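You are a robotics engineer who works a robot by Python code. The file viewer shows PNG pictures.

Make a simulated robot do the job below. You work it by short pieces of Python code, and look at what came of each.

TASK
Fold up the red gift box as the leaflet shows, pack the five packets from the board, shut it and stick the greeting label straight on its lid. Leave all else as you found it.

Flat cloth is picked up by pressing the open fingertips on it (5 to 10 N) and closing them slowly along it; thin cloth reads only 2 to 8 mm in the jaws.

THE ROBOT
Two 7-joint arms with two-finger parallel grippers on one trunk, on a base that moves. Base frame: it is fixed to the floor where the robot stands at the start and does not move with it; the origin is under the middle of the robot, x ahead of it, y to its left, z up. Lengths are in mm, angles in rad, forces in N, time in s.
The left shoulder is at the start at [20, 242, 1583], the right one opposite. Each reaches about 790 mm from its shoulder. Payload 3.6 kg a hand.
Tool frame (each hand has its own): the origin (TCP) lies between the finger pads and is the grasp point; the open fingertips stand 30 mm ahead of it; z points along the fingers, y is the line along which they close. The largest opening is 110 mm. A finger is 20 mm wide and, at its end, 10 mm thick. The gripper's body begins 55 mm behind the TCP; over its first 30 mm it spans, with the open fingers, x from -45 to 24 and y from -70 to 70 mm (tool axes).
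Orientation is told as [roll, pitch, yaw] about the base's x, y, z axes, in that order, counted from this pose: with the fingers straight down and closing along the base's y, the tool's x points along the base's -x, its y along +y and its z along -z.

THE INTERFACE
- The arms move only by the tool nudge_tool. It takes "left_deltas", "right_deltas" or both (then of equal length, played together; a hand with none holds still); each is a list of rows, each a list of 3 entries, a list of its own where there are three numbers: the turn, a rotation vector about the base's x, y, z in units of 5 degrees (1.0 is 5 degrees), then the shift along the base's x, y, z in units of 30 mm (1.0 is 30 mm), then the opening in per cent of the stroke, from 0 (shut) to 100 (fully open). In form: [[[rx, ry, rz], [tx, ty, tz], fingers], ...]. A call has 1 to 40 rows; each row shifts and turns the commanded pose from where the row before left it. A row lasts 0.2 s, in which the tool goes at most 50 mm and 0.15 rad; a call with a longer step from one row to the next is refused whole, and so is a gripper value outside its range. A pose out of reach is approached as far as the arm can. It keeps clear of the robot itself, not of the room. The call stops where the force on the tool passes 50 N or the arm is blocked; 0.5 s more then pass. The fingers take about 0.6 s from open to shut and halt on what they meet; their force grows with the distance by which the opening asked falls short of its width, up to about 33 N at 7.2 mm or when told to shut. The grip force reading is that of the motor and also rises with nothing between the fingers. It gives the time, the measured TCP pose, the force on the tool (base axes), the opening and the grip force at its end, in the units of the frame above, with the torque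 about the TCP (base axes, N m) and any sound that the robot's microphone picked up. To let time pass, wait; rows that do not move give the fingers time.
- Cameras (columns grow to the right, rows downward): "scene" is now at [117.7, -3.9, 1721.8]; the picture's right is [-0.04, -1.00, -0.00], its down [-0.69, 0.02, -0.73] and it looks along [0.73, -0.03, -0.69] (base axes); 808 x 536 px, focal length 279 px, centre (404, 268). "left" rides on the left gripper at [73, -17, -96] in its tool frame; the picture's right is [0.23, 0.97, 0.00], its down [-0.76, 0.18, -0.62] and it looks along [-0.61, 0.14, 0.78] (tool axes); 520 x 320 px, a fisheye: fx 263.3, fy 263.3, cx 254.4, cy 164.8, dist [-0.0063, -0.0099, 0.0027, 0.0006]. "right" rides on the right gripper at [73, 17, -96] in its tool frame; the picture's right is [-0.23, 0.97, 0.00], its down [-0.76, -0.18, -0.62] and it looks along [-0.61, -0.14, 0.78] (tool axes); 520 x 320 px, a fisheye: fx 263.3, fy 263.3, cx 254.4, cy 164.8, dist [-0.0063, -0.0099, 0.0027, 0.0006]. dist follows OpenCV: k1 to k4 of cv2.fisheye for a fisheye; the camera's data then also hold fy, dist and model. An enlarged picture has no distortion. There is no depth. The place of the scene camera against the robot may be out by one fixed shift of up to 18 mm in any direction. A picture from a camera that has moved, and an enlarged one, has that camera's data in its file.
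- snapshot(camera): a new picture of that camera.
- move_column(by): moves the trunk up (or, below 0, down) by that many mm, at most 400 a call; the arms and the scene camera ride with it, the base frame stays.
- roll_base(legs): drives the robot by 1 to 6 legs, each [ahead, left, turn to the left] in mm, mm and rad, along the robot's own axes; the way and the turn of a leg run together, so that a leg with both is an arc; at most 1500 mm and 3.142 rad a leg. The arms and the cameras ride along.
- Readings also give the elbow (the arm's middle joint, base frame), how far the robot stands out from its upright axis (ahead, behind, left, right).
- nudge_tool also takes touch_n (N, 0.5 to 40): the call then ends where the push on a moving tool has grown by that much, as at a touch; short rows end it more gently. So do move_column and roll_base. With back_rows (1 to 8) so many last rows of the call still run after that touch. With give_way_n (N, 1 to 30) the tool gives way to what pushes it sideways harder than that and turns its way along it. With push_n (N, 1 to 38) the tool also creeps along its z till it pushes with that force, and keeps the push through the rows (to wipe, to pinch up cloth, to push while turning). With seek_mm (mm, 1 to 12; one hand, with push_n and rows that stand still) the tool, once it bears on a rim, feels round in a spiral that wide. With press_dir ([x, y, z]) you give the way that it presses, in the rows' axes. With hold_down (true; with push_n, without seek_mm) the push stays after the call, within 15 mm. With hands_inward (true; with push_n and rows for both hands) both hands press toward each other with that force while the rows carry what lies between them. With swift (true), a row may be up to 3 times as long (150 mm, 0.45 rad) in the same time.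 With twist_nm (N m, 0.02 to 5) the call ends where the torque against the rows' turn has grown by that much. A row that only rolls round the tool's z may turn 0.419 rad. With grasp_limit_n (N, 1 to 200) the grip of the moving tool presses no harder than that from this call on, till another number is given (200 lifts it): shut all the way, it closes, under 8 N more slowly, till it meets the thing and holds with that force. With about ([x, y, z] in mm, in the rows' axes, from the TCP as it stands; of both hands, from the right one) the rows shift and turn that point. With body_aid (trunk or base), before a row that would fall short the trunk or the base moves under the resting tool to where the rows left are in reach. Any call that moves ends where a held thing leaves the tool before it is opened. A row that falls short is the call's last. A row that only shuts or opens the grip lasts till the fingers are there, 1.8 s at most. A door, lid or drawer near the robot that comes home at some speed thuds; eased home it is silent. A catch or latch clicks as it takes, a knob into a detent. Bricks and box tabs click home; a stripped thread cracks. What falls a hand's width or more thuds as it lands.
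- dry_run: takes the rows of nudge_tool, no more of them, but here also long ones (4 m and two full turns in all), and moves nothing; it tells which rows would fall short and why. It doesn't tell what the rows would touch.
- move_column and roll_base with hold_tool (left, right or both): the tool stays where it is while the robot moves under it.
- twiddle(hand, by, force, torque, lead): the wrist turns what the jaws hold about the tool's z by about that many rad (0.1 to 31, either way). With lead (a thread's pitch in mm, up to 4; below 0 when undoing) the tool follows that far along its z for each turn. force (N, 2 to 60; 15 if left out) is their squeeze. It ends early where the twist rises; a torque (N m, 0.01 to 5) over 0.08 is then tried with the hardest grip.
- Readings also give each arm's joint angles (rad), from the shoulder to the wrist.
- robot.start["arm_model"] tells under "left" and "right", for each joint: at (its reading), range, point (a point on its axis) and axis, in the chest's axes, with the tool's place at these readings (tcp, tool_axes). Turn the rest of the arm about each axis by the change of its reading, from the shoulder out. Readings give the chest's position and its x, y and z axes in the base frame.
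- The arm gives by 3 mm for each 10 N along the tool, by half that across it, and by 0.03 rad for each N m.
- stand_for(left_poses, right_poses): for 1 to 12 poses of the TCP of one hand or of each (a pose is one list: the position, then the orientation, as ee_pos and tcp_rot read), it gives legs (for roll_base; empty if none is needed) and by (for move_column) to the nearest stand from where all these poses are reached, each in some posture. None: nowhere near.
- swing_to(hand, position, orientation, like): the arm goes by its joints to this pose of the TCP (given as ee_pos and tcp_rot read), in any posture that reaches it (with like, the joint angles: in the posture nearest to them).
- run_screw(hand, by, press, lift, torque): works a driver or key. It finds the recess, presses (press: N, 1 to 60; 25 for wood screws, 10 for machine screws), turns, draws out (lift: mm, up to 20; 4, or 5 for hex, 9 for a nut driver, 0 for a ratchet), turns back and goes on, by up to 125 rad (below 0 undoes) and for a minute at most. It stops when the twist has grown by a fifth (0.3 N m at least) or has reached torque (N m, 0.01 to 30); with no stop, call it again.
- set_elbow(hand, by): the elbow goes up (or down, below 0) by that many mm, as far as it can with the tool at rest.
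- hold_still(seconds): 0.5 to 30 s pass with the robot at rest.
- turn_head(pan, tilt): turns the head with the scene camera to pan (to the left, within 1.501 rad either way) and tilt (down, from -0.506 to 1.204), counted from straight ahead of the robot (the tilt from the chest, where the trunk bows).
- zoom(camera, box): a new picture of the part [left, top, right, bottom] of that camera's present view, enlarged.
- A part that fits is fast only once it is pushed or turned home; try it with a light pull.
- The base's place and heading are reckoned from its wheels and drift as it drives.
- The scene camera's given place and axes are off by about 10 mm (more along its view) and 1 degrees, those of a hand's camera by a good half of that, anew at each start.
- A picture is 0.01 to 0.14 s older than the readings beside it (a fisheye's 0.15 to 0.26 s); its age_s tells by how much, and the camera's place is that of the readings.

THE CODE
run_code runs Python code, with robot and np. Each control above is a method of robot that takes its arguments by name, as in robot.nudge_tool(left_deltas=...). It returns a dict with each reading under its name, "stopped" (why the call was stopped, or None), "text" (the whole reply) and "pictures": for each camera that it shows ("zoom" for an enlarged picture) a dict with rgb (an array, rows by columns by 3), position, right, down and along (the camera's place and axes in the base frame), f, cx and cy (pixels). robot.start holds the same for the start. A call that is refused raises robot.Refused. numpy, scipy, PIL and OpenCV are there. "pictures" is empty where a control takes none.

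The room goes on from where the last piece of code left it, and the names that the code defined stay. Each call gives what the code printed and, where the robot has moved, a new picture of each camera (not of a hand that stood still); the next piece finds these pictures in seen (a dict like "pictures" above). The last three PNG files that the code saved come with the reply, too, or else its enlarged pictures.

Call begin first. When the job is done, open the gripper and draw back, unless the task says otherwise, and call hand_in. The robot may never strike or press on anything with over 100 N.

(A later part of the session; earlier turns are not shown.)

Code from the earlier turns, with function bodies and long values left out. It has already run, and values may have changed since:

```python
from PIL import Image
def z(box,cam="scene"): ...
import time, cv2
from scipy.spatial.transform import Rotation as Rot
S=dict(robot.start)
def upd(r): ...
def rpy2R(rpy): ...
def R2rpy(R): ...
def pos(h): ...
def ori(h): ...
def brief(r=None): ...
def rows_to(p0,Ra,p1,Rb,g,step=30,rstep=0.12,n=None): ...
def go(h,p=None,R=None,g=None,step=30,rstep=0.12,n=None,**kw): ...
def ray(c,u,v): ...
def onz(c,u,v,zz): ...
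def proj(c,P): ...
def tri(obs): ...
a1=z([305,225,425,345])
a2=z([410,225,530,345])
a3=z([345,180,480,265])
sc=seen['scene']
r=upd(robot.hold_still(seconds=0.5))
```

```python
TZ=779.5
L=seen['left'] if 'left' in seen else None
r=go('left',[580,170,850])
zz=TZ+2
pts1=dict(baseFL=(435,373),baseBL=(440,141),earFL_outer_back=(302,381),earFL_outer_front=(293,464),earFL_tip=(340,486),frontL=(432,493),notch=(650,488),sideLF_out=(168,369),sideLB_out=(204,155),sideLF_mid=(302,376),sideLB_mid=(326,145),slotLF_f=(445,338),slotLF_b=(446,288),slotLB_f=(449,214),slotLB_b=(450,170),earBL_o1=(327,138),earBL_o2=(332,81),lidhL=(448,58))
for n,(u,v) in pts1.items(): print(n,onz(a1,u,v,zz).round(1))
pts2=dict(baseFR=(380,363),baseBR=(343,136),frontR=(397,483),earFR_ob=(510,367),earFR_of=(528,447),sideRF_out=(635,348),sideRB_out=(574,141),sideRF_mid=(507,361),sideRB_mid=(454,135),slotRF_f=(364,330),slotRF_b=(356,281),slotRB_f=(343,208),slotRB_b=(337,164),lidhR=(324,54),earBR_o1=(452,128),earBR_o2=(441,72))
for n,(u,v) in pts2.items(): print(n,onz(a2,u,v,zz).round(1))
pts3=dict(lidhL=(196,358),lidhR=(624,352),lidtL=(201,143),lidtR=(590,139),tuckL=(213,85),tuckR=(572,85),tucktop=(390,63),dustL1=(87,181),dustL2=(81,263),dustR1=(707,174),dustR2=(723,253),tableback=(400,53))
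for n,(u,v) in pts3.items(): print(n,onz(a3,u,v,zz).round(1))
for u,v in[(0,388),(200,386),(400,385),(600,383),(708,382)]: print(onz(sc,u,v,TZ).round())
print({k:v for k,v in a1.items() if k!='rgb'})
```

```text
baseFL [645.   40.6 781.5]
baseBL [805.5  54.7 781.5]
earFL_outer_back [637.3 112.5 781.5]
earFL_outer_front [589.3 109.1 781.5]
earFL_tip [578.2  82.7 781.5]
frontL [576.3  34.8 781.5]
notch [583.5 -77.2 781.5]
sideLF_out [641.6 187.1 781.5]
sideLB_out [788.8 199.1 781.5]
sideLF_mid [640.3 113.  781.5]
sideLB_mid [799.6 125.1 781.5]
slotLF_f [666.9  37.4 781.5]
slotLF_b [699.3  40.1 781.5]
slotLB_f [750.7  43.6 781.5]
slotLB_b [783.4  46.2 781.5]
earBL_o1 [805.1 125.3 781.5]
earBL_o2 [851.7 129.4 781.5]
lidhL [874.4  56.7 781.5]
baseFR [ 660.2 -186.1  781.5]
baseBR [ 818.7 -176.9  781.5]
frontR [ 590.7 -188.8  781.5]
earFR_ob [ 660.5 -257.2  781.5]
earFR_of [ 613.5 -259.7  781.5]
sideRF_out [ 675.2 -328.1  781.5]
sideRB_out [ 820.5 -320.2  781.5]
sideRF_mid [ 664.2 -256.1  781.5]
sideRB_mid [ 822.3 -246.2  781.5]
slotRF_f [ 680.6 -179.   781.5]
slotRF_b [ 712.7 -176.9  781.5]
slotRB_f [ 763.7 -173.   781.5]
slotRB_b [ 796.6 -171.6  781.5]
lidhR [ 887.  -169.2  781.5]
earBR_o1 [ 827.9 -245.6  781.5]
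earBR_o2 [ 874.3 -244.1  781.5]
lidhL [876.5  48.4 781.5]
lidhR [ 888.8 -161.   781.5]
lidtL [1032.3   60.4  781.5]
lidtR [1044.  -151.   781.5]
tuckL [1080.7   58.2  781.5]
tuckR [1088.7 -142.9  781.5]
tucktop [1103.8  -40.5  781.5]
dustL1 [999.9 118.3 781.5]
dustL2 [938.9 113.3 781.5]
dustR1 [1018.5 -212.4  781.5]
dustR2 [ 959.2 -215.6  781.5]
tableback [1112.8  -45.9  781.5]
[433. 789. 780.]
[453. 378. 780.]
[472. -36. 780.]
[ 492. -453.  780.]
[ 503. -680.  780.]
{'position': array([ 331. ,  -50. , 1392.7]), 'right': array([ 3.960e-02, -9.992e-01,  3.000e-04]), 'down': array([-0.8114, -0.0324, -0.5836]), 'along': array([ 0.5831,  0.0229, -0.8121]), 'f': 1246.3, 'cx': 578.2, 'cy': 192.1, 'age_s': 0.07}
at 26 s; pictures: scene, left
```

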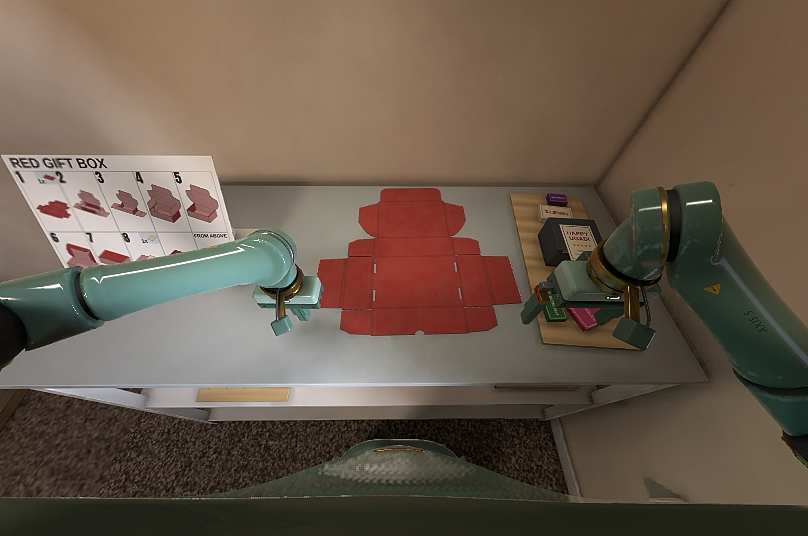

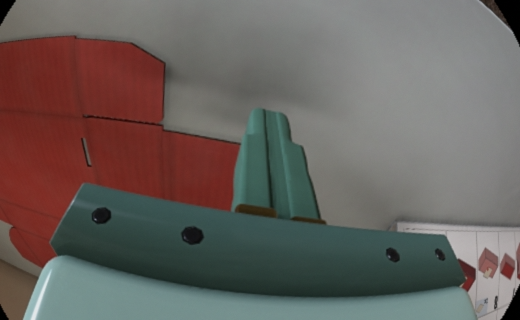

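```python
b1=z([60,20,260,150],'left')
print({k:v for k,v in b1.items() if k!='rgb'}, b1['rgb'].shape)
r=go('left',[600,300,880],rpy2R([0,0,0.04]),g=100)
r=go('left',[610,290,850],rpy2R([0,-0.5,-0.9]))
brief()
```

```text
{'position': array([508.6, 150.3, 947.8]), 'right': array([-0.2647,  0.9644,  0.0021]), 'down': array([0.7543, 0.2058, 0.6235]), 'along': array([ 0.6008,  0.1665, -0.7818]), 'f': 472.6, 'cx': 508.7, 'cy': 462.6, 'age_s': 0.198} (520, 520, 3)
left [610.4, 288.9, 851.2] [0.004, -0.5, -0.898] F [0.8, 0.3, -0.4] M [0.0, 0.01, -0.01] op 110.1 0.0
right [532.4, -303.4, 999.2] [-0.002, 0.0, 0.04] F [-0.4, 0.1, 0.7] M [-0.02, 0.03, 0.0] op 109.8 0.0
t 29.3 stopped: None
at 29 s; pictures: scene, left, 042_zoom.png
```

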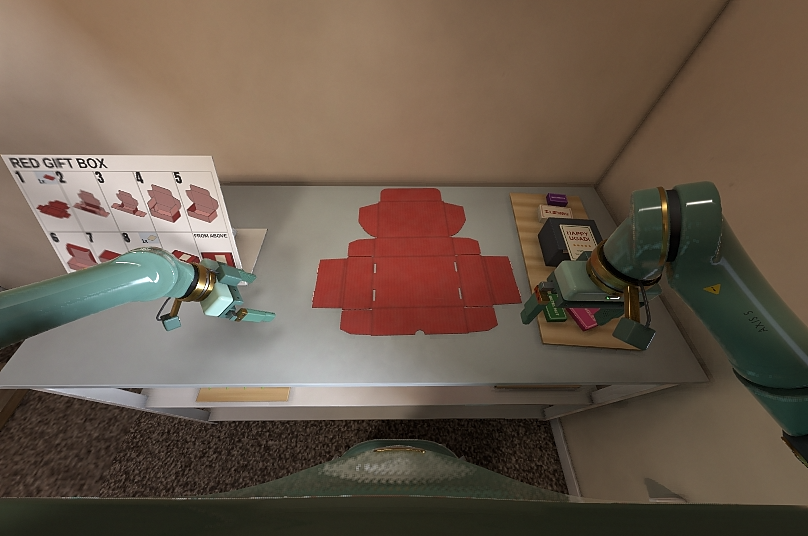

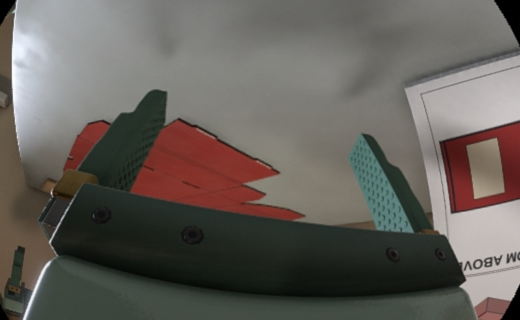

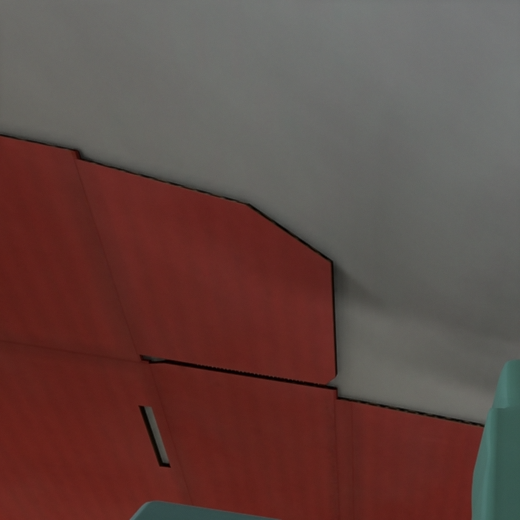

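```python
b2=z([165,100,315,230],'left'); b3=z([55,100,135,180],'left')
sc=seen['scene']
print(onz(sc,238,284,TZ),onz(sc,267,229,TZ),onz(sc,75,286,TZ))
im=np.hstack([b2['rgb'][::-1,::-1],b3['rgb'][::-1,::-1]]); Image.fromarray(im).resize((1560,780)).save('v.png')
```

```text
[703.21551505 396.03557166 779.5       ] [899.31566746 384.4061695  779.5       ] [680.54640693 814.73283564 779.5       ]
at 29 s; pictures: v.png
```

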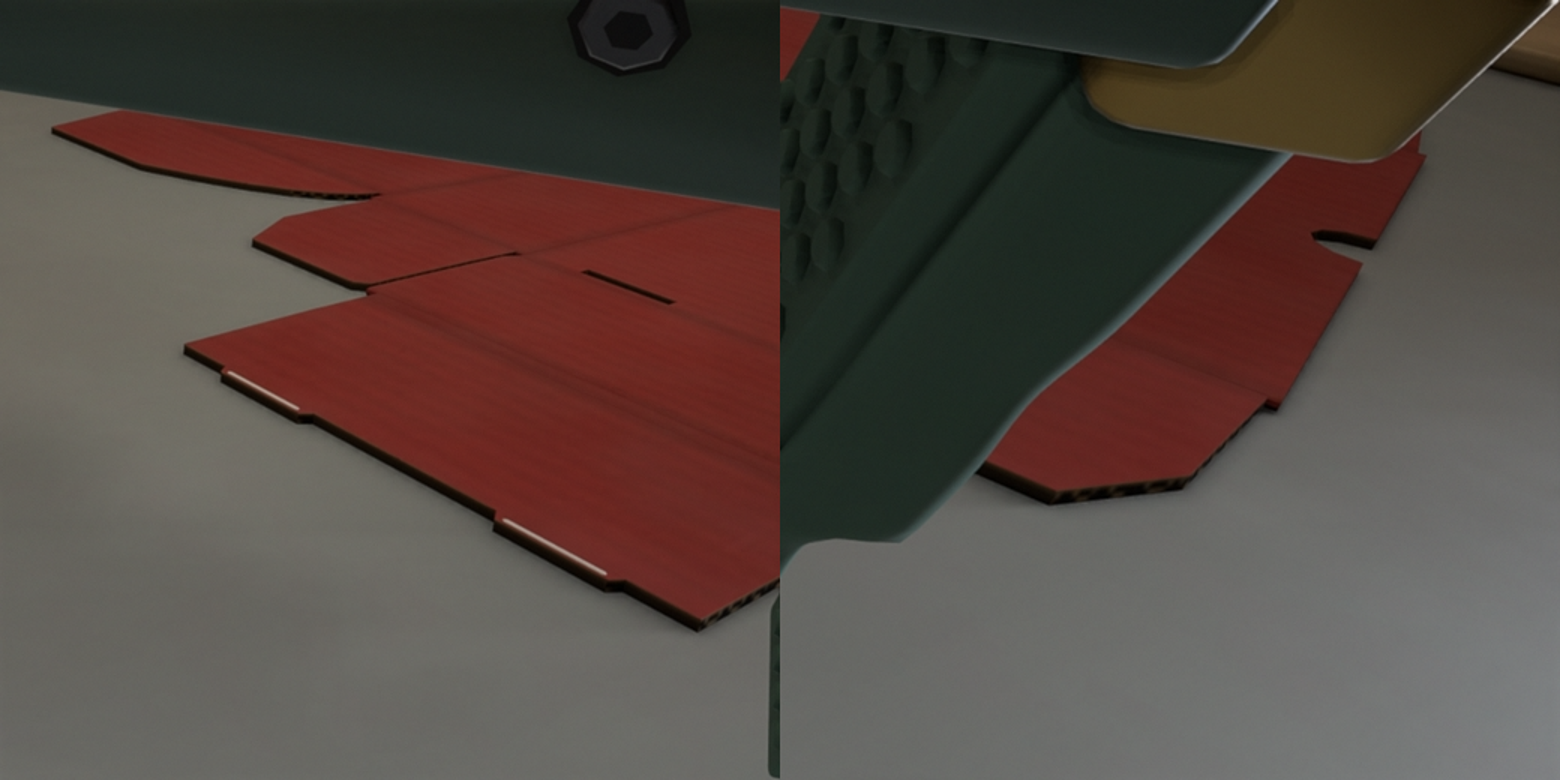

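```python
r=go('left',[590,230,1010],rpy2R([0,0,0.04]))
r=go('right',[590,-270,1010],rpy2R([0,0,0.04]))
r=upd(robot.move_column(by=-100)); print(r['chest position'],r['chest axes'],r['stands out'])
r=upd(robot.roll_base(legs=[[0,35,0]])); print(r['text'])
```

```text
[248.4, -53.9, 1175.2] [[0.9868, 0.0389, -0.1575], [-0.0394, 0.9992, 0.0], [0.1574, 0.0062, 0.9875]] [462.0, 328.0, 572.0, 501.0]
clock: 35.5
left_ee_pos: [589.1, 266.1, 908.7]
left_tcp_rot: [-0.008, -0.005, 0.046]
left_force: [-0.6, -0.1, -0.1]
left_moment: [-0.04, -0.01, 0.01]
left_opening: 110.1
left_grip_force: 0.2
left_joint angles: [1.372, 1.086, -1.403, 2.136, 1.936, -1.848, 1.632]
left_elbow: [408.3, 490.5, 1117.3]
right_ee_pos: [595.3, -233.7, 886.1]
right_tcp_rot: [0.002, 0.06, 0.038]
right_force: [-0.2, -0.1, -0.3]
right_moment: [-0.02, -0.01, 0.0]
right_opening: 109.8
right_grip_force: 0.0
right_joint angles: [0.681, 0.681, -0.607, 2.124, 2.862, 2.852, 2.787]
right_elbow: [434.8, -436.0, 965.5]
trunk travel left (down, up): [-289.0, 475.0]
robot x, y, heading: [192.8, -23.3, 0.038]
stands out: [464.0, 328.0, 572.0, 500.0]
chest position: [248.6, -17.7, 1174.9]
chest axes: [[0.9866, 0.0388, -0.1584], [-0.0394, 0.9992, -0.0009], [0.1582, 0.0072, 0.9874]]
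head pan, tilt: [0.0, 0.948]
at 36 s; pictures: scene, right, left
```

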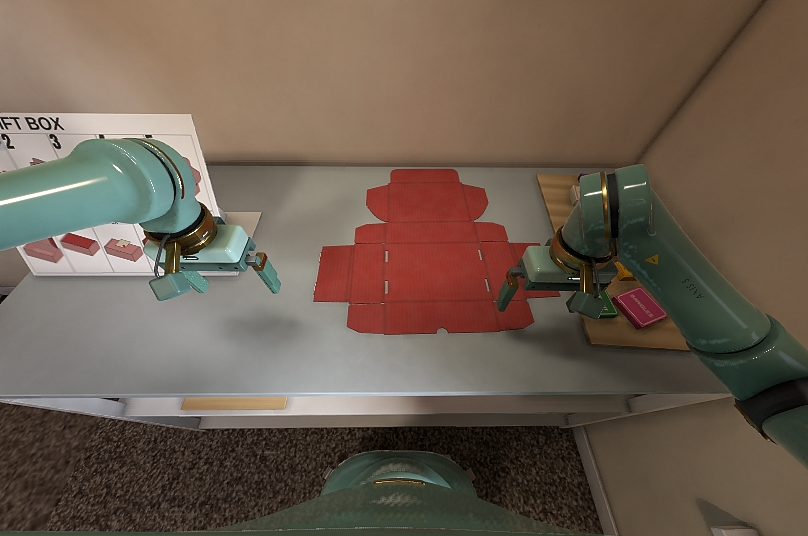

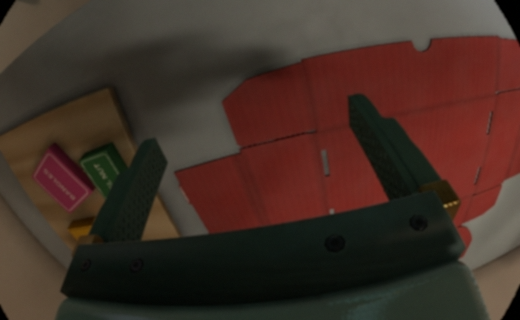

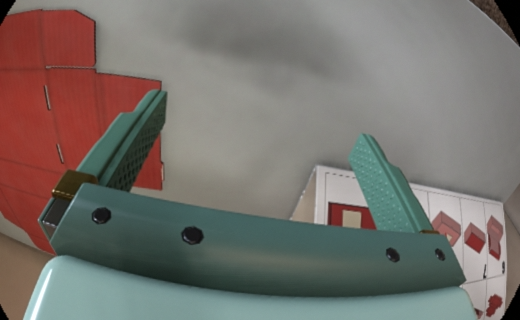

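```python
from scipy.optimize import least_squares
AM=robot.start['arm_model']
def chest():
    return np.array(S['chest position'],float), np.array(S['chest axes'],float).T
def fk(h,q,ch=None,allp=False):
    m=AM[h]; R=np.eye(3); t=np.zeros(3); pts=[]
    for i in range(7):
        ax=np.array(m['axis'][i]); ax=ax/np.linalg.norm(ax); p=np.array(m['point'][i])
        pts.append(R@p+t)
        Ri=Rot.from_rotvec(ax*(q[i]-m['at'][i])).as_matrix()
        t=R@(p-Ri@p)+t; R=R@Ri
    P=R@np.array(m['tcp'])+t; Rt=R@np.array(m['tool_axes']).T
    c,Rc=chest() if ch is None else ch
    if allp: return Rc@P+c,Rc@Rt,[Rc@p+c for p in pts]
    return Rc@P+c,Rc@Rt
for h in('left','right'):
    P,Rt,pts=fk(h,S[h+'_joint angles'],allp=True); print(P.round(1),S[h+'_ee_pos'],R2rpy(Rt).round(3),S[h+'_tcp_rot'],np.round(pts[3]),S[h+'_elbow'])
def ik(h,P,R,q0,ch=None,w=0.0,marg=0.03):
    lo=np.array(AM[h]['range'])[:,0]+marg; hi=np.array(AM[h]['range'])[:,1]-marg
    q0=np.clip(q0,lo+1e-3,hi-1e-3)
    def f(q):
        p,r=fk(h,q,ch); return np.r_[(p-P)/100,Rot.from_matrix(r@R.T).as_rotvec()*2,w*(q-q0)]
    s=least_squares(f,q0,bounds=(lo,hi),max_nfev=60)
    e=f(s.x); return s.x,np.linalg.norm(e[:3])*100,np.linalg.norm(e[3:6])/2
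def margin(h,q):
    rg=np.array(AM[h]['range']); return np.minimum(q-rg[:,0],rg[:,1]-q)
def iks(h,P,R,n=25,ch=None,seed=0):
    rng=np.random.default_rng(seed); rg=np.array(AM[h]['range']); out=[]
    for i in range(n):
        q0=rg[:,0]+(rg[:,1]-rg[:,0])*(0.15+0.7*rng.random(7))
        q,ep,er=ik(h,np.array(P,float),R,q0,ch)
        if ep<1 and er<0.01: out.append((margin(h,q).min(),q,fk(h,q,ch,True)[2][3]))
    out.sort(key=lambda x:-x[0]); return out
t=time.time()
for m,q,e in iks('right',[620,-200,900],rpy2R([0,0,0.04])): print(round(m,2),q.round(2),e.round())
print(time.time()-t)
```

```text
[589.5 265.5 909.2] [589.1, 266.1, 908.7] [-0.007 -0.004  0.046] [-0.008, -0.005, 0.046] [ 410.  493. 1116.] [408.3, 490.5, 1117.3]
[ 595.2 -234.1  886.2] [595.3, -233.7, 886.1] [0.001 0.06  0.038] [0.002, 0.06, 0.038] [ 431. -436.  965.] [434.8, -436.0, 965.5]
0.44 [ 1.49  0.85 -1.57  2.07 -2.35  1.8  -2.48] [ 507. -465. 1119.]
0.44 [ 1.64  0.84 -1.74  2.07 -2.24  1.66 -2.4 ] [ 513. -463. 1147.]
0.44 [ 1.81  0.81 -1.95  2.07  1.9  -1.5   1.7 ] [ 520. -456. 1180.]
0.44 [ 1.57  0.85 -1.67  2.07  1.91 -1.72  1.77] [ 511. -464. 1135.]
0.44 [ 0.96  0.72 -0.92  2.07  2.04 -2.42  2.01] [ 477. -439. 1012.]
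0.4 [ 0.94  0.71 -0.89  2.07  2.05 -2.46  2.03] [ 475. -436. 1006.]
0.33 [ 0.9   0.68 -0.84  2.07  2.08 -2.53  2.07] [ 472. -431.  998.]
0.22 [ 0.86  0.65 -0.78  2.07  2.13 -2.64  2.12] [ 468. -424.  986.]
0.17 [ 0.84  0.63 -0.76  2.07  2.15 -2.69  2.15] [ 466. -420.  982.]
0.15 [ 0.83  0.63 -0.74  2.07  2.17 -2.72  2.17] [ 466. -418.  979.]
0.09 [-1.06  2.45  0.85  2.07 -1.88  1.19 -2.19] [ 531. -429. 1242.]
3.82307505607605
at 36 s; pictures: none, as the robot has not moved
```

```python
r=upd(robot.set_elbow(hand='right',by=30)); print(r['right_joint angles'],r['right_elbow'])
r=go('right',[600,-250,960],rpy2R([0,-0.3,0.04])); print(r['right_joint angles']); brief()
P=[640,-230,960]
q,ep,er=ik('right',np.array(P,float),rpy2R([0,-0.2,0.04]),np.array([1.57,0.85,-1.67,2.07,1.91,-1.72,1.77]))
print(q.round(2),ep,er)
q0=np.array(S['right_joint angles'])
for s in np.linspace(0,1,9):
    p,R_,pts=fk('right',q0+(q-q0)*s,allp=True); print(p.round(),pts[3].round())
```

```text
[0.681, 0.681, -0.607, 2.124, 2.862, 2.852, 2.787] [434.8, -436.0, 965.5]
[0.668, 0.75, -0.442, 2.412, 2.766, 2.847, 2.81]
left [589.4, 263.9, 909.6] [-0.006, -0.004, 0.047] F [0.4, -0.5, 0.5] M [-0.02, 0.02, 0.0] op 110.1 0.1
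right [598.8, -250.5, 961.6] [0.005, -0.296, 0.038] F [-0.4, 0.0, -1.5] M [-0.03, 0.0, 0.0] op 109.8 0.1
t 37.1 stopped: None
[ 1.63  0.98 -1.54  2.19  1.86 -1.79  1.77] 3.639754730461873e-13 4.88786863079285e-15
[ 600. -249.  961.] [ 423. -457.  978.]
[ 698. -265. 1029.] [ 442. -461.  998.]
[ 747. -237. 1133.] [ 457. -465. 1019.]
[ 735. -168. 1218.] [ 469. -469. 1041.]
[ 679.  -85. 1240.] [ 478. -473. 1064.]
[ 617.  -30. 1186.] [ 484. -478. 1087.]
[ 584.  -35. 1086.] [ 486. -484. 1110.]
[ 596. -110.  993.] [ 486. -489. 1132.]
[ 640. -230.  960.] [ 482. -495. 1153.]
at 37 s; pictures: scene, right
```

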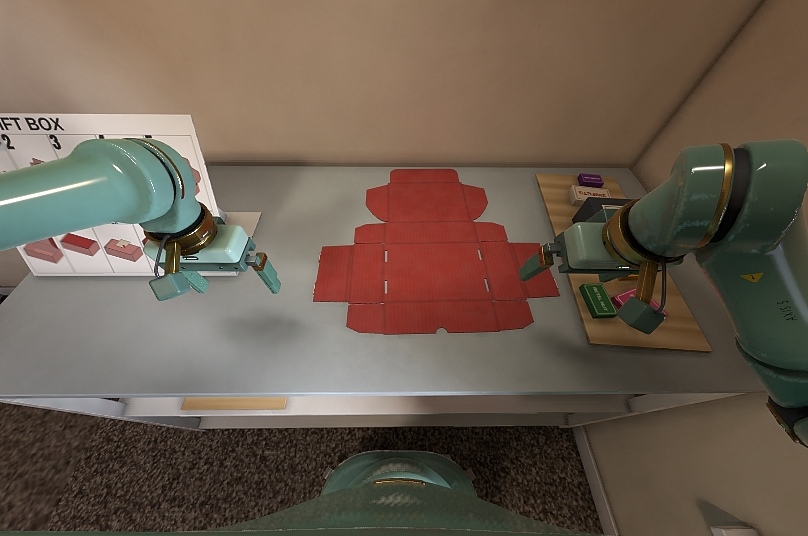

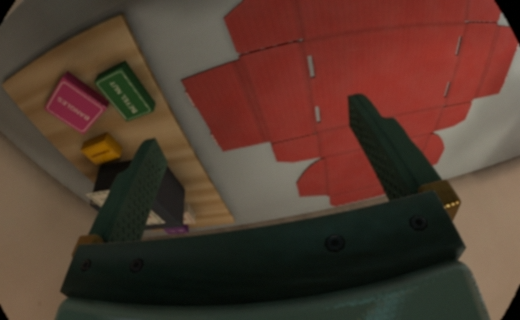

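```python
def swing(h,q):
    p,R_=fk(h,q)
    r=upd(robot.swing_to(hand=h,position=list(map(float,p)),orientation=list(map(float,R2rpy(R_))),like=list(map(float,q))))
    print(r['stopped'],r[h+'_joint angles'],r[h+'_elbow']); return r
qm=q0+(q-q0)*0.45
try:
    swing('right',qm)
    swing('right',q0+(q-q0)*0.78)
    swing('right',q)
except Exception as e: print('ref',e)
brief()
```

```text
None [1.248, 0.913, -1.114, 2.311, 2.264, 0.841, 2.47] [479.8, -483.8, 1085.1]
None [1.414, 0.939, -1.297, 2.246, 2.054, -0.77, 2.009] [482.2, -487.2, 1117.2]
None [1.628, 0.99, -1.55, 2.194, 1.855, -1.782, 1.768] [478.1, -496.6, 1153.9]
left [589.4, 263.9, 909.6] [-0.004, -0.004, 0.046] F [1.0, -0.3, -0.9] M [0.0, -0.04, 0.0] op 110.1 0.1
right [638.9, -230.8, 961.2] [0.002, -0.202, 0.04] F [-0.1, 0.5, -0.2] M [-0.02, 0.0, -0.02] op 109.8 0.1
t 44.5 stopped: None
at 45 s; pictures: scene, right
```

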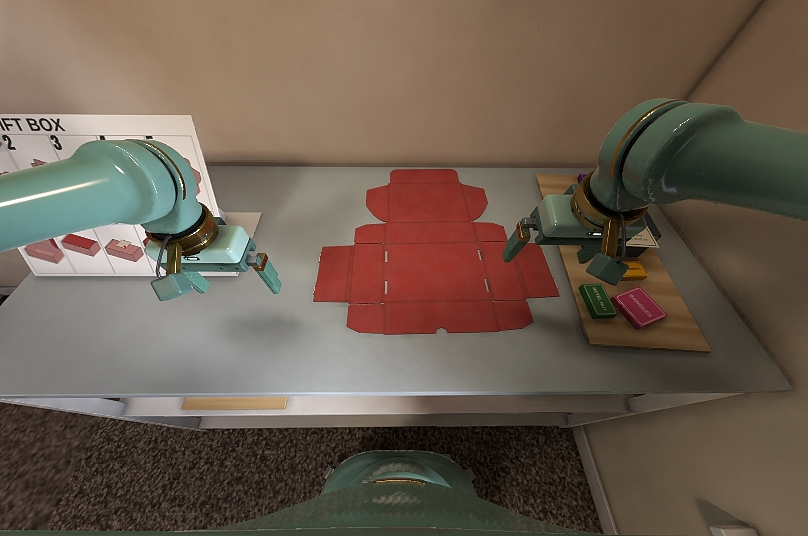

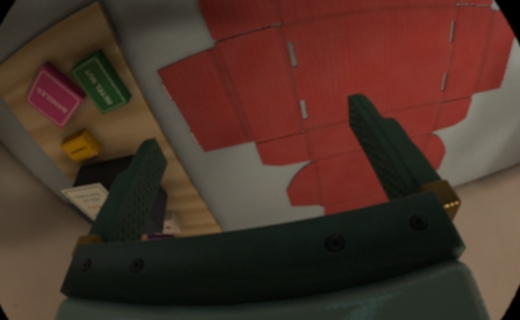

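```python
from scipy import ndimage as ndi
SL={'LF':[683,39,782.5],'LB':[767,45,782.5],'RF':[697,-178,782.5],'RB':[780,-172,782.5]}
def redmask(im):
    im=cv2.GaussianBlur(im,(0,0),1).astype(float)
    return (im[...,0]>1.7*im[...,1])&(im[...,0]>1.7*im[...,2])&(im[...,0]>35)
def snap(cam): return robot.snapshot(camera=cam)['pictures'][cam]
OBS=[]
def findslots(cam):
    c=snap(cam); got=[]
    H,W=c['rgb'].shape[:2]
    for n,P in SL.items():
        u,v=proj(c,P); hw=32 if cam!='scene' else 25
        if not(hw<u<W-hw and hw*0.6<v<(190 if cam!='scene' else H-hw)): continue
        box=[int(u-hw),int(max(0,v-hw)),int(u+hw),int(max(0,v-hw)+2*hw)]
        zc=z(box,cam); m=redmask(zc['rgb'])
        lab,k=ndi.label(~m); best=None
        sc_=zc['f']/np.linalg.norm(np.array(P)-zc['position'])
        for i in range(1,k+1):
            ys,xs=np.nonzero(lab==i)
            if xs.min()==0 or ys.min()==0 or xs.max()==m.shape[1]-1 or ys.max()==m.shape[0]-1: continue
            if len(xs)<40*sc_**2 or len(xs)>500*sc_**2: continue
            Q=onz(zc,xs.mean(),ys.mean(),P[2]); d=np.linalg.norm(Q-P)
            if d<25 and (best is None or d<best[0]): best=(d,xs.mean(),ys.mean(),Q)
        if best:
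            OBS.append((cam,n,{k:v for k,v in zc.items() if k!='rgb'},best[1],best[2])); got.append((n,best[3][:2].round(1).tolist()))
    print(cam,got)
findslots('scene'); findslots('right')
for P,rpy in [([680,-170,930],[0,0,0.04]),([690,-170,900],[0,0.1,0.7]),([680,-130,930],[0,-0.2,-0.6]),([700,-210,900],[0.0,-0.3,1.2]),([620,-120,900],[0.3,-0.4,0])]:
    go('right',P,rpy2R(rpy)); upd(robot.hold_still(seconds=0.5)); findslots('right')
go('right',[600,-270,930],rpy2R([0,0,0.04]))
for P,rpy in [([660,40,930],[0,0,0.04]),([690,40,900],[0,0.1,-0.6]),([660,0,930],[0,-0.2,0.6]),([690,80,900],[0.0,-0.3,-1.2]),([620,0,900],[-0.3,-0.4,0]),([640,100,960],[0,-0.2,-0.2])]:
    go('left',P,rpy2R(rpy)); upd(robot.hold_still(seconds=0.5)); findslots('left')
go('left',[590,220,930],rpy2R([0,0,0.04]))
Image.fromarray(snap('scene')['rgb'][:8,:8]).save('v.png')
brief()
```

```text
scene [('LF', [679.8, 37.0]), ('LB', [763.7, 43.1]), ('RF', [693.7, -179.7]), ('RB', [777.2, -174.3])]
right [('RF', [679.3, -188.4]), ('RB', [760.0, -181.4])]
right [('RF', [678.8, -183.4]), ('RB', [759.4, -176.2])]
right [('RB', [761.5, -176.2])]
right [('RF', [677.6, -183.8]), ('RB', [758.0, -176.5])]
right [('RF', [681.3, -184.0]), ('RB', [762.0, -177.0])]
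right [('RF', [679.9, -184.0]), ('RB', [761.1, -177.0])]
left [('LB', [743.1, 43.0]), ('RF', [677.9, -178.8]), ('RB', [760.5, -172.9])]
left [('LB', [745.7, 43.0])]
left []
left [('LF', [668.3, 35.0]), ('LB', [749.6, 41.4]), ('RF', [685.6, -181.3])]
left [('LF', [659.9, 36.8]), ('RF', [677.3, -175.8])]
left [('LF', [661.9, 37.3]), ('LB', [743.3, 43.6]), ('RF', [678.8, -176.6]), ('RB', [760.5, -170.7])]
left [589.6, 218.5, 930.0] [-0.005, 0.001, 0.046] F [-0.2, 0.2, -0.1] M [-0.03, -0.02, -0.01] op 110.1 0.0
right [597.7, -269.6, 930.9] [0.003, 0.0, 0.041] F [0.2, 0.2, 0.3] M [0.01, 0.01, -0.02] op 109.8 0.0
t 78.3 stopped: None
at 78 s; pictures: scene, right, left, v.png
```

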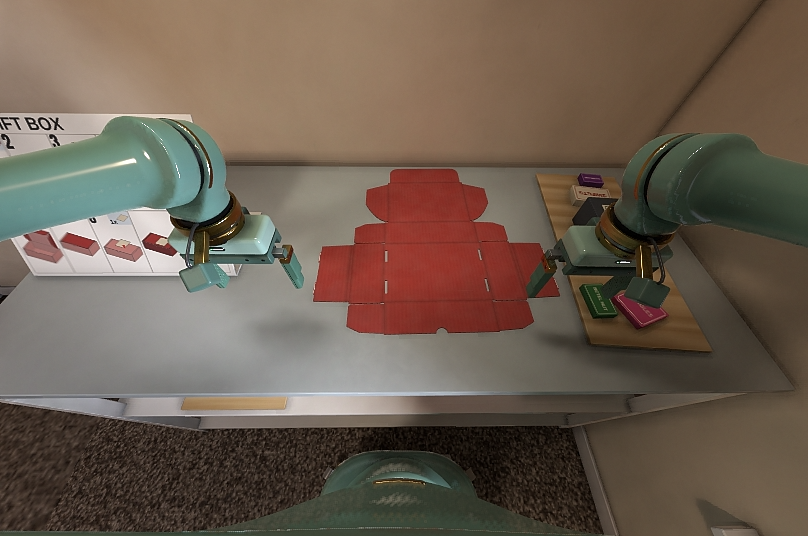

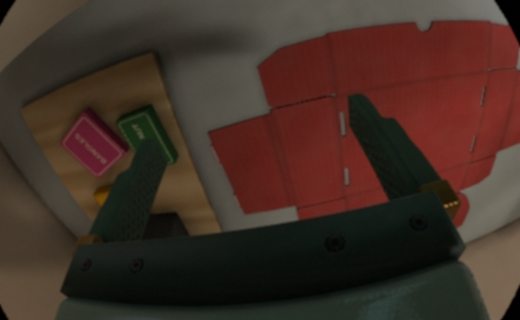

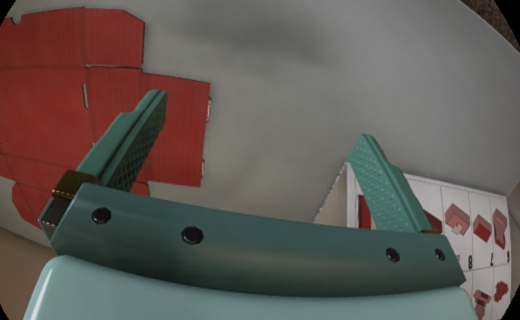

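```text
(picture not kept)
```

```python
CAL={k:np.zeros(6) for k in('left','right','scene')}
def corr(c,cam,cal=None):
    x=CAL[cam] if cal is None else cal
    A=np.array([c['right'],c['down'],c['along']],float).T
    U,_,Vt=np.linalg.svd(A); A=U@Vt
    d=dict(c); d['position']=np.array(c['position'],float)+A@x[:3]
    B=A@Rot.from_rotvec(x[3:]).as_matrix()
    d['right'],d['down'],d['along']=B.T; return d
names=list(SL)
EXTRA=[]
def resid(x):
    cal={'left':x[0:6],'right':x[6:12],'scene':x[12:18]}; P={n:np.r_[x[18+2*i:20+2*i],782.5] for i,n in enumerate(names)}
    res=[]
    for cam,n,c,u,v in OBS:
        o,d=ray(corr(c,cam,cal[cam]),u,v); res+=list(np.cross(P[n]-o,d)/0.5)
    for cam,Q,c,u,v in EXTRA:
        o,d=ray(corr(c,cam,cal[cam]),u,v); res+=list(np.cross(Q-o,d)/0.8)
    for k,(st,sr) in dict(left=(4,0.01),right=(4,0.01),scene=(14,0.02)).items(): res+=list(cal[k][:3]/st)+list(cal[k][3:]/sr)
    return np.array(res)
x0=np.r_[np.zeros(18),np.array([SL[n][:2] for n in names]).ravel()]
s=least_squares(resid,x0,loss='soft_l1'); x=s.x
print(x[:18].reshape(3,6).round(4)); print(x[18:].reshape(4,2).round(1))
e=resid(x)[:3*len(OBS)].reshape(-1,3); print((np.linalg.norm(e,axis=1)*0.5).round(1))
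CAL.update(left=x[0:6],right=x[6:12],scene=x[12:18])
go('left',[600,130,850],g=0); go('right',[600,-200,850],g=0)
upd(robot.hold_still(seconds=0.5))
def tip(h): return pos(h)+ori(h)[:,2]*30
sc=corr(snap('scene'),'scene')
ims=[]; ZZ={}
for h in('left','right'):
    u,v=proj(sc,tip(h)); zc=z([int(u-30),int(v-25),int(u+30),int(v+15)]); ZZ[h]=zc
    cc=corr(zc,'scene'); im=zc['rgb'].copy()
    for sx in(-10,10):
        for sy in(-10,10):
            p=proj(cc,tip(h)+ori(h)@[sx,sy,0]); cv2.circle(im,(int(p[0]),int(p[1])),3,(255,255,0),-1)
    ims.append(im)
Image.fromarray(np.hstack(ims)).save('v.png')
```

```text
[[-5.8888e+00  2.7370e-01  3.7398e+00  3.8000e-03 -1.8000e-03 -2.5000e-03]
 [-6.7369e+00  3.6742e+00 -2.1446e+00  8.2000e-03  2.9800e-02  2.0300e-02]
 [ 4.2925e+00  3.2064e+00  2.9415e+00 -1.8300e-02  3.0000e-04 -1.5300e-02]]
[[ 663.4   30.5]
 [ 744.    37.1]
 [ 680.4 -182.6]
 [ 761.6 -175.4]]
[0.2 0.2 0.3 0.3 1.5 1.3 1.4 1.5 0.5 1.1 0.1 0.3 0.3 0.5 0.6 0.4 0.2 1.1
 1.  0.5 0.2 0.5 0.4 0.4 0.6 0.4 0.7 0.3]
at 81 s; pictures: scene, right, left, v.png
```

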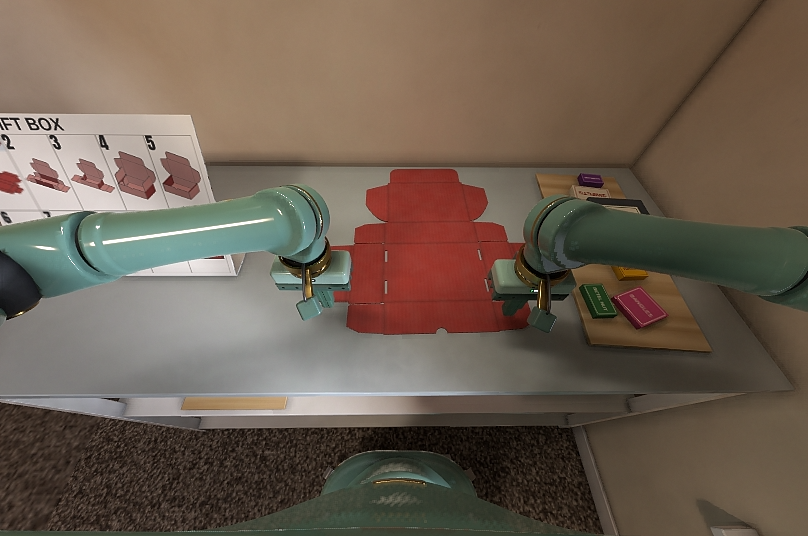

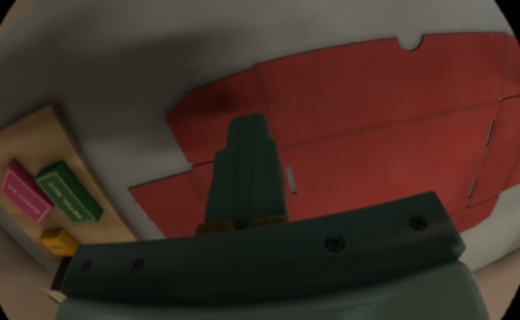

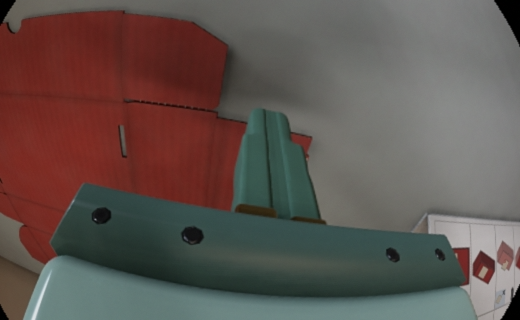

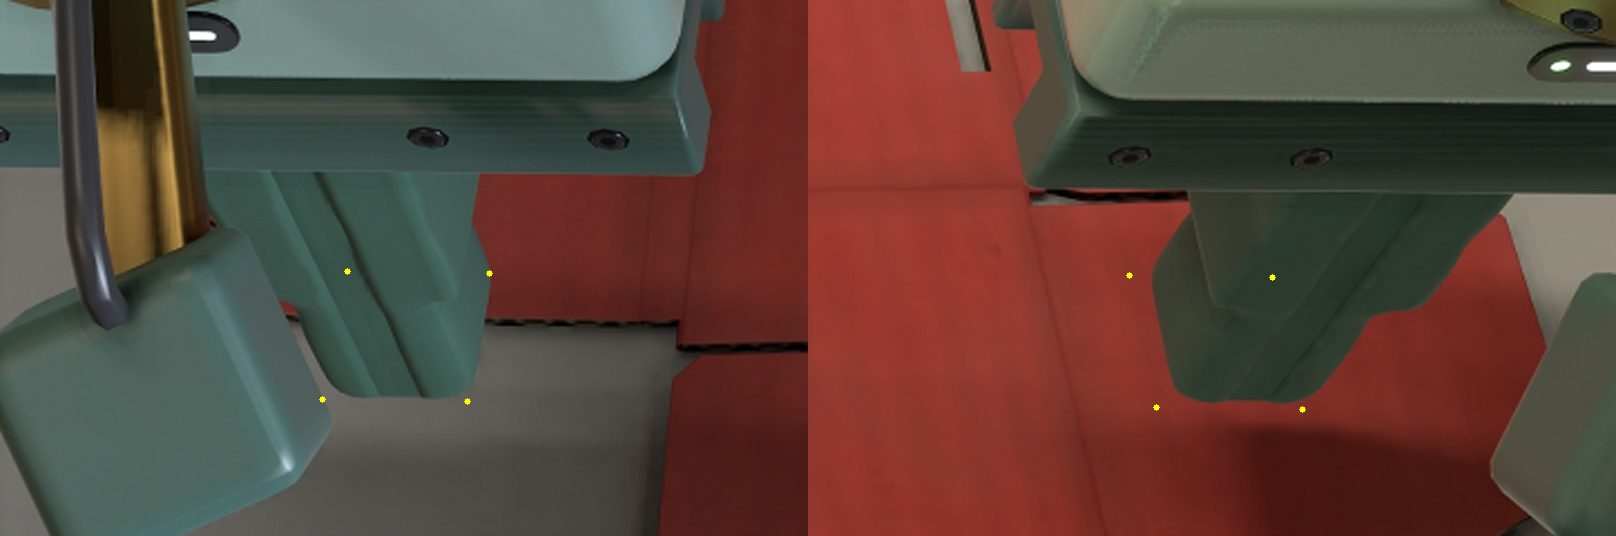

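```python
ims=[]
for h in('left','right'):
    zc=z([210,80,310,180],h); ZZ[h+'h']=zc
    im=np.clip(zc['rgb']*(1.2 if h=='left' else 2.0),0,255).astype(np.uint8)
    for cc,col in((corr(zc,h),(255,255,0)),(zc,(0,0,255))):
        for sx in(10,):
            for sy in(-10,0,10):
                p=proj(cc,tip(h)+ori(h)@[sx,sy,0]); cv2.circle(im,(int(p[0]),int(p[1])),3,col,-1)
    ims.append(im)
Image.fromarray(np.hstack(ims)).save('v.png')
```

```text
at 81 s; pictures: v.png
```

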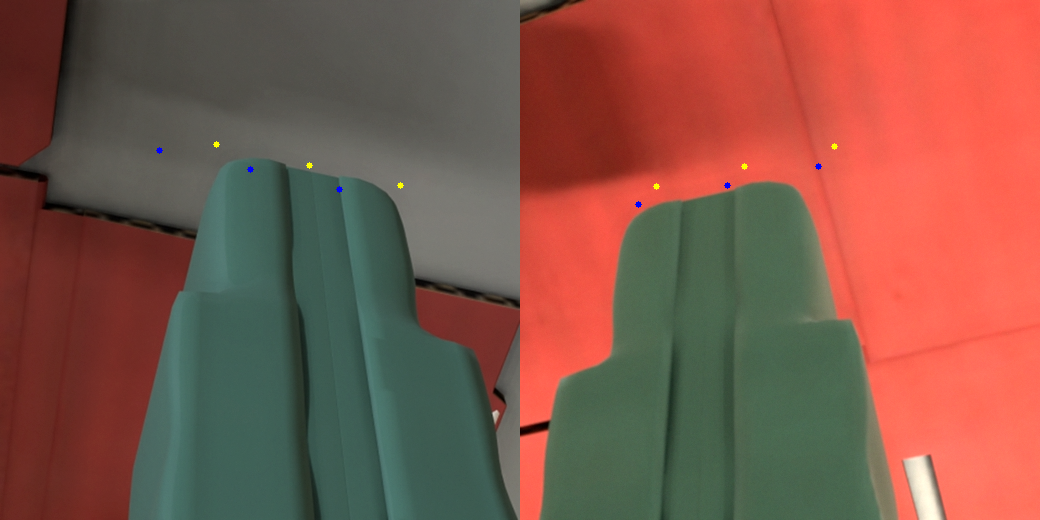

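```python
st=lambda c:{k:v for k,v in c.items() if k!='rgb'}
for h,(u,v) in(('left',(311,167)),('right',(187,191))):
    for k in range(3): EXTRA.append((h,tip(h)+ori(h)@[10,0,0],st(ZZ[h+'h']),u,v))
for h,(u,v) in(('left',(402,402)),('right',(440,406))):
    EXTRA.append(('scene',tip(h)+ori(h)@[10,0,0],st(ZZ[h]),u,v))
s=least_squares(resid,x0,loss='soft_l1'); x=s.x
print(x[:18].reshape(3,6).round(4)); print(x[18:].reshape(4,2).round(1))
e=resid(x)[:3*(len(OBS)+len(EXTRA))].reshape(-1,3); print((np.linalg.norm(e,axis=1)*0.5).round(1))
CAL.update(left=x[0:6],right=x[6:12],scene=x[12:18])
go('left',[560,260,930]); go('right',[560,-330,930])
def Z(box,cam='scene'): return corr(z(box,cam),cam)
def SN(cam): return corr(snap(cam),cam)
def topview(c,x0,x1,y0,y1,zz,s=2):
    xs=np.arange(x1,x0,-1/s); ys=np.arange(y1,y0,-1/s)
    X,Y=np.meshgrid(xs,ys,indexing='ij'); Q=np.stack([X,Y,np.full_like(X,zz)],-1)-c['position']
    a,b,w=Q@c['right'],Q@c['down'],Q@c['along']
    u=c['cx']+c['f']*a/w; v=c['cy']+c['f']*b/w
    return cv2.remap(c['rgb'],u.astype(np.float32),v.astype(np.float32),cv2.INTER_LINEAR)
def grid(im,x0,x1,y0,y1,s=2,d=50):
    im=im.copy()
    for x_ in range(int(np.ceil(x0/d)*d),int(x1),d):
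        r_=int((x1-x_)*s); im[r_,::4]=(255,255,0); cv2.putText(im,str(x_),(2,r_-2),0,0.4,(255,255,255),1)
    for y_ in range(int(np.ceil(y0/d)*d),int(y1),d):
        c_=min(int((y1-y_)*s),im.shape[1]-1); im[::4,c_]=(255,255,0); cv2.putText(im,str(y_),(c_+2,12),0,0.4,(255,255,255),1)
    return im
c=Z([300,160,570,345])
Image.fromarray(grid(topview(c,530,1110,-360,220,782.5),530,1110,-360,220)).save('v.png')
```

```text
[[-5.7400e+00 -1.5300e-01  3.8161e+00  2.6000e-03 -3.4000e-03  2.0000e-04]
 [ 9.9680e-01  1.6210e-01 -1.5240e+00 -1.3000e-03  2.9000e-03  1.0400e-02]
 [-3.0896e+00  4.2028e+00  5.1171e+00 -1.7200e-02  1.2100e-02 -1.3100e-02]]
[[ 663.4   30.8]
 [ 743.8   36.9]
 [ 679.7 -182.1]
 [ 760.7 -175.5]]
[0.2 0.1 0.4 0.2 3.2 3.2 1.4 1.3 0.8 0.6 0.4 0.6 0.6 0.1 0.5 0.5 0.4 1.
 1.  0.5 0.3 0.6 0.6 0.5 0.6 0.5 0.7 0.3 0.1 0.1 0.1 0.5 0.5 0.5 0.4 0.6]
at 84 s; pictures: scene, right, left, v.png
```

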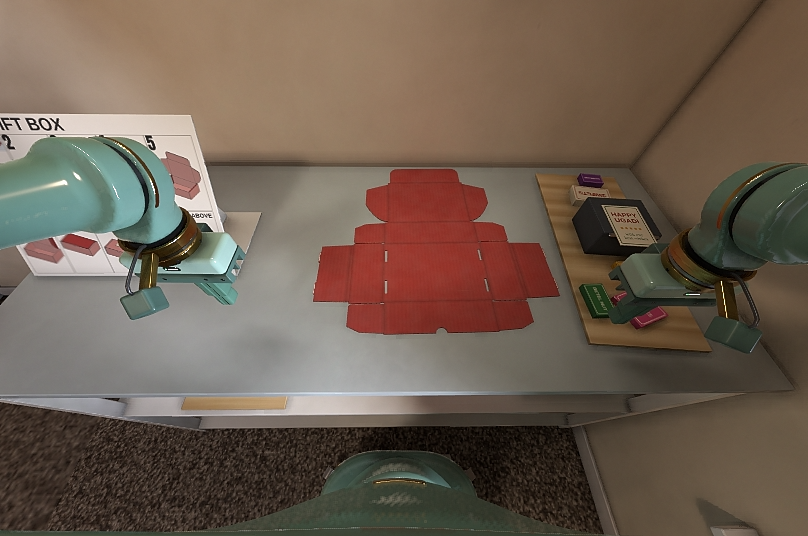

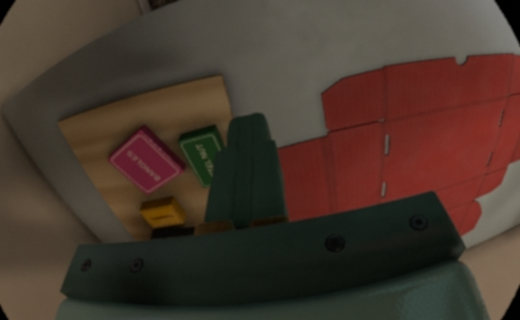

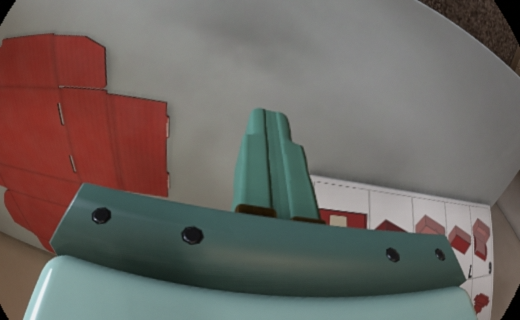

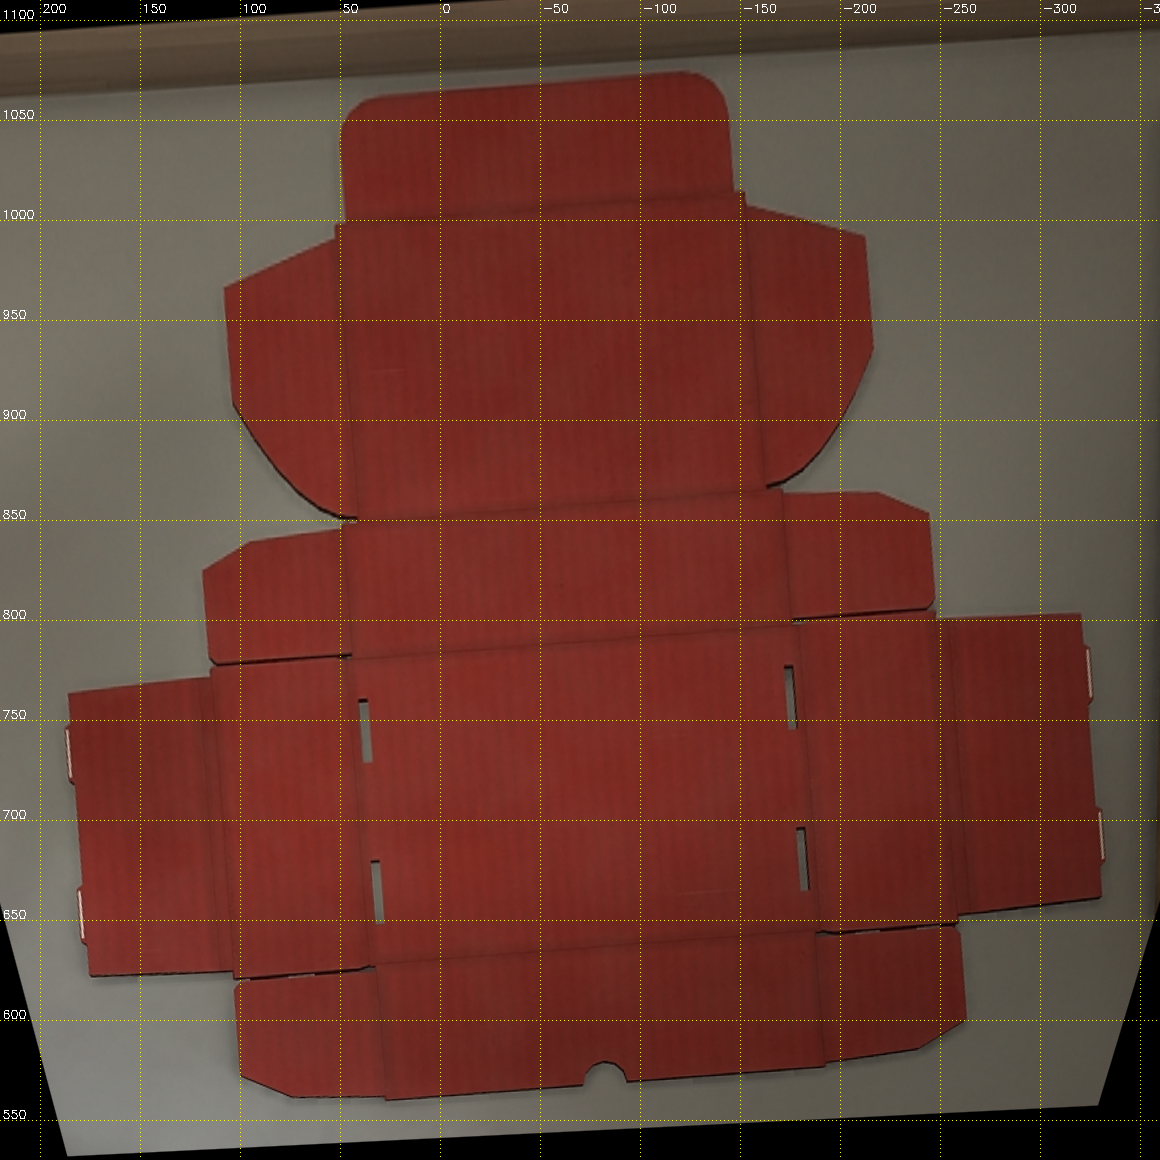

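```python
BX=dict(c=np.array([711.9,-72.5]),a=0.078)
def B(u,v,w=0):
    a=BX['a']; return np.array([BX['c'][0]+u*np.cos(a)-v*np.sin(a),BX['c'][1]+u*np.sin(a)+v*np.cos(a),TZ+w])
def toB(P):
    a=BX['a']; d=np.array(P[:2])-BX['c']; return np.array([d[0]*np.cos(a)+d[1]*np.sin(a),-d[0]*np.sin(a)+d[1]*np.cos(a),P[2]-TZ])
def RB(): return Rot.from_rotvec([0,0,BX['a']]).as_matrix()
def btop(c,u0,u1,v0,v1,w,s=2,d=20):
    us=np.arange(u1,u0,-1/s); vs=np.arange(v1,v0,-1/s); U,V=np.meshgrid(us,vs,indexing='ij'); a=BX['a']
    Q=np.stack([BX['c'][0]+U*np.cos(a)-V*np.sin(a),BX['c'][1]+U*np.sin(a)+V*np.cos(a),np.full_like(U,TZ+w)],-1)-c['position']
    a,b,w_=Q@c['right'],Q@c['down'],Q@c['along']
    im=cv2.remap(c['rgb'],(c['cx']+c['f']*a/w_).astype(np.float32),(c['cy']+c['f']*b/w_).astype(np.float32),cv2.INTER_LINEAR)
    im=np.clip(im*1.4,0,255).astype(np.uint8)
    return grid(im,u0,u1,v0,v1,s,d) if d else im
c=Z([305,215,460,340])
Image.fromarray(btop(c,-160,165,-20,270,3,s=4)).save('v.png')
```

```text
Traceback (most recent call last):
  File "code25", line 16, in <module>
    Image.fromarray(btop(c,-160,165,-20,270,3,s=4)).save('v.png')
                    ~~~~^^^^^^^^^^^^^^^^^^^^^^^^^^
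  File "code25", line 14, in btop
    return grid(im,u0,u1,v0,v1,s,d) if d else im
           ~~~~^^^^^^^^^^^^^^^^^^^^
  File "code24", line 23, in grid
    r_=int((x1-x_)*s); im[r_,::4]=(255,255,0); cv2.putText(im,str(x_),(2,r_-2),0,0.4,(255,255,255),1)
                       ~~^^^^^^^^
IndexError: index 1300 is out of bounds for axis 0 with size 1300
at 84 s; pictures: 156_zoom.png
```

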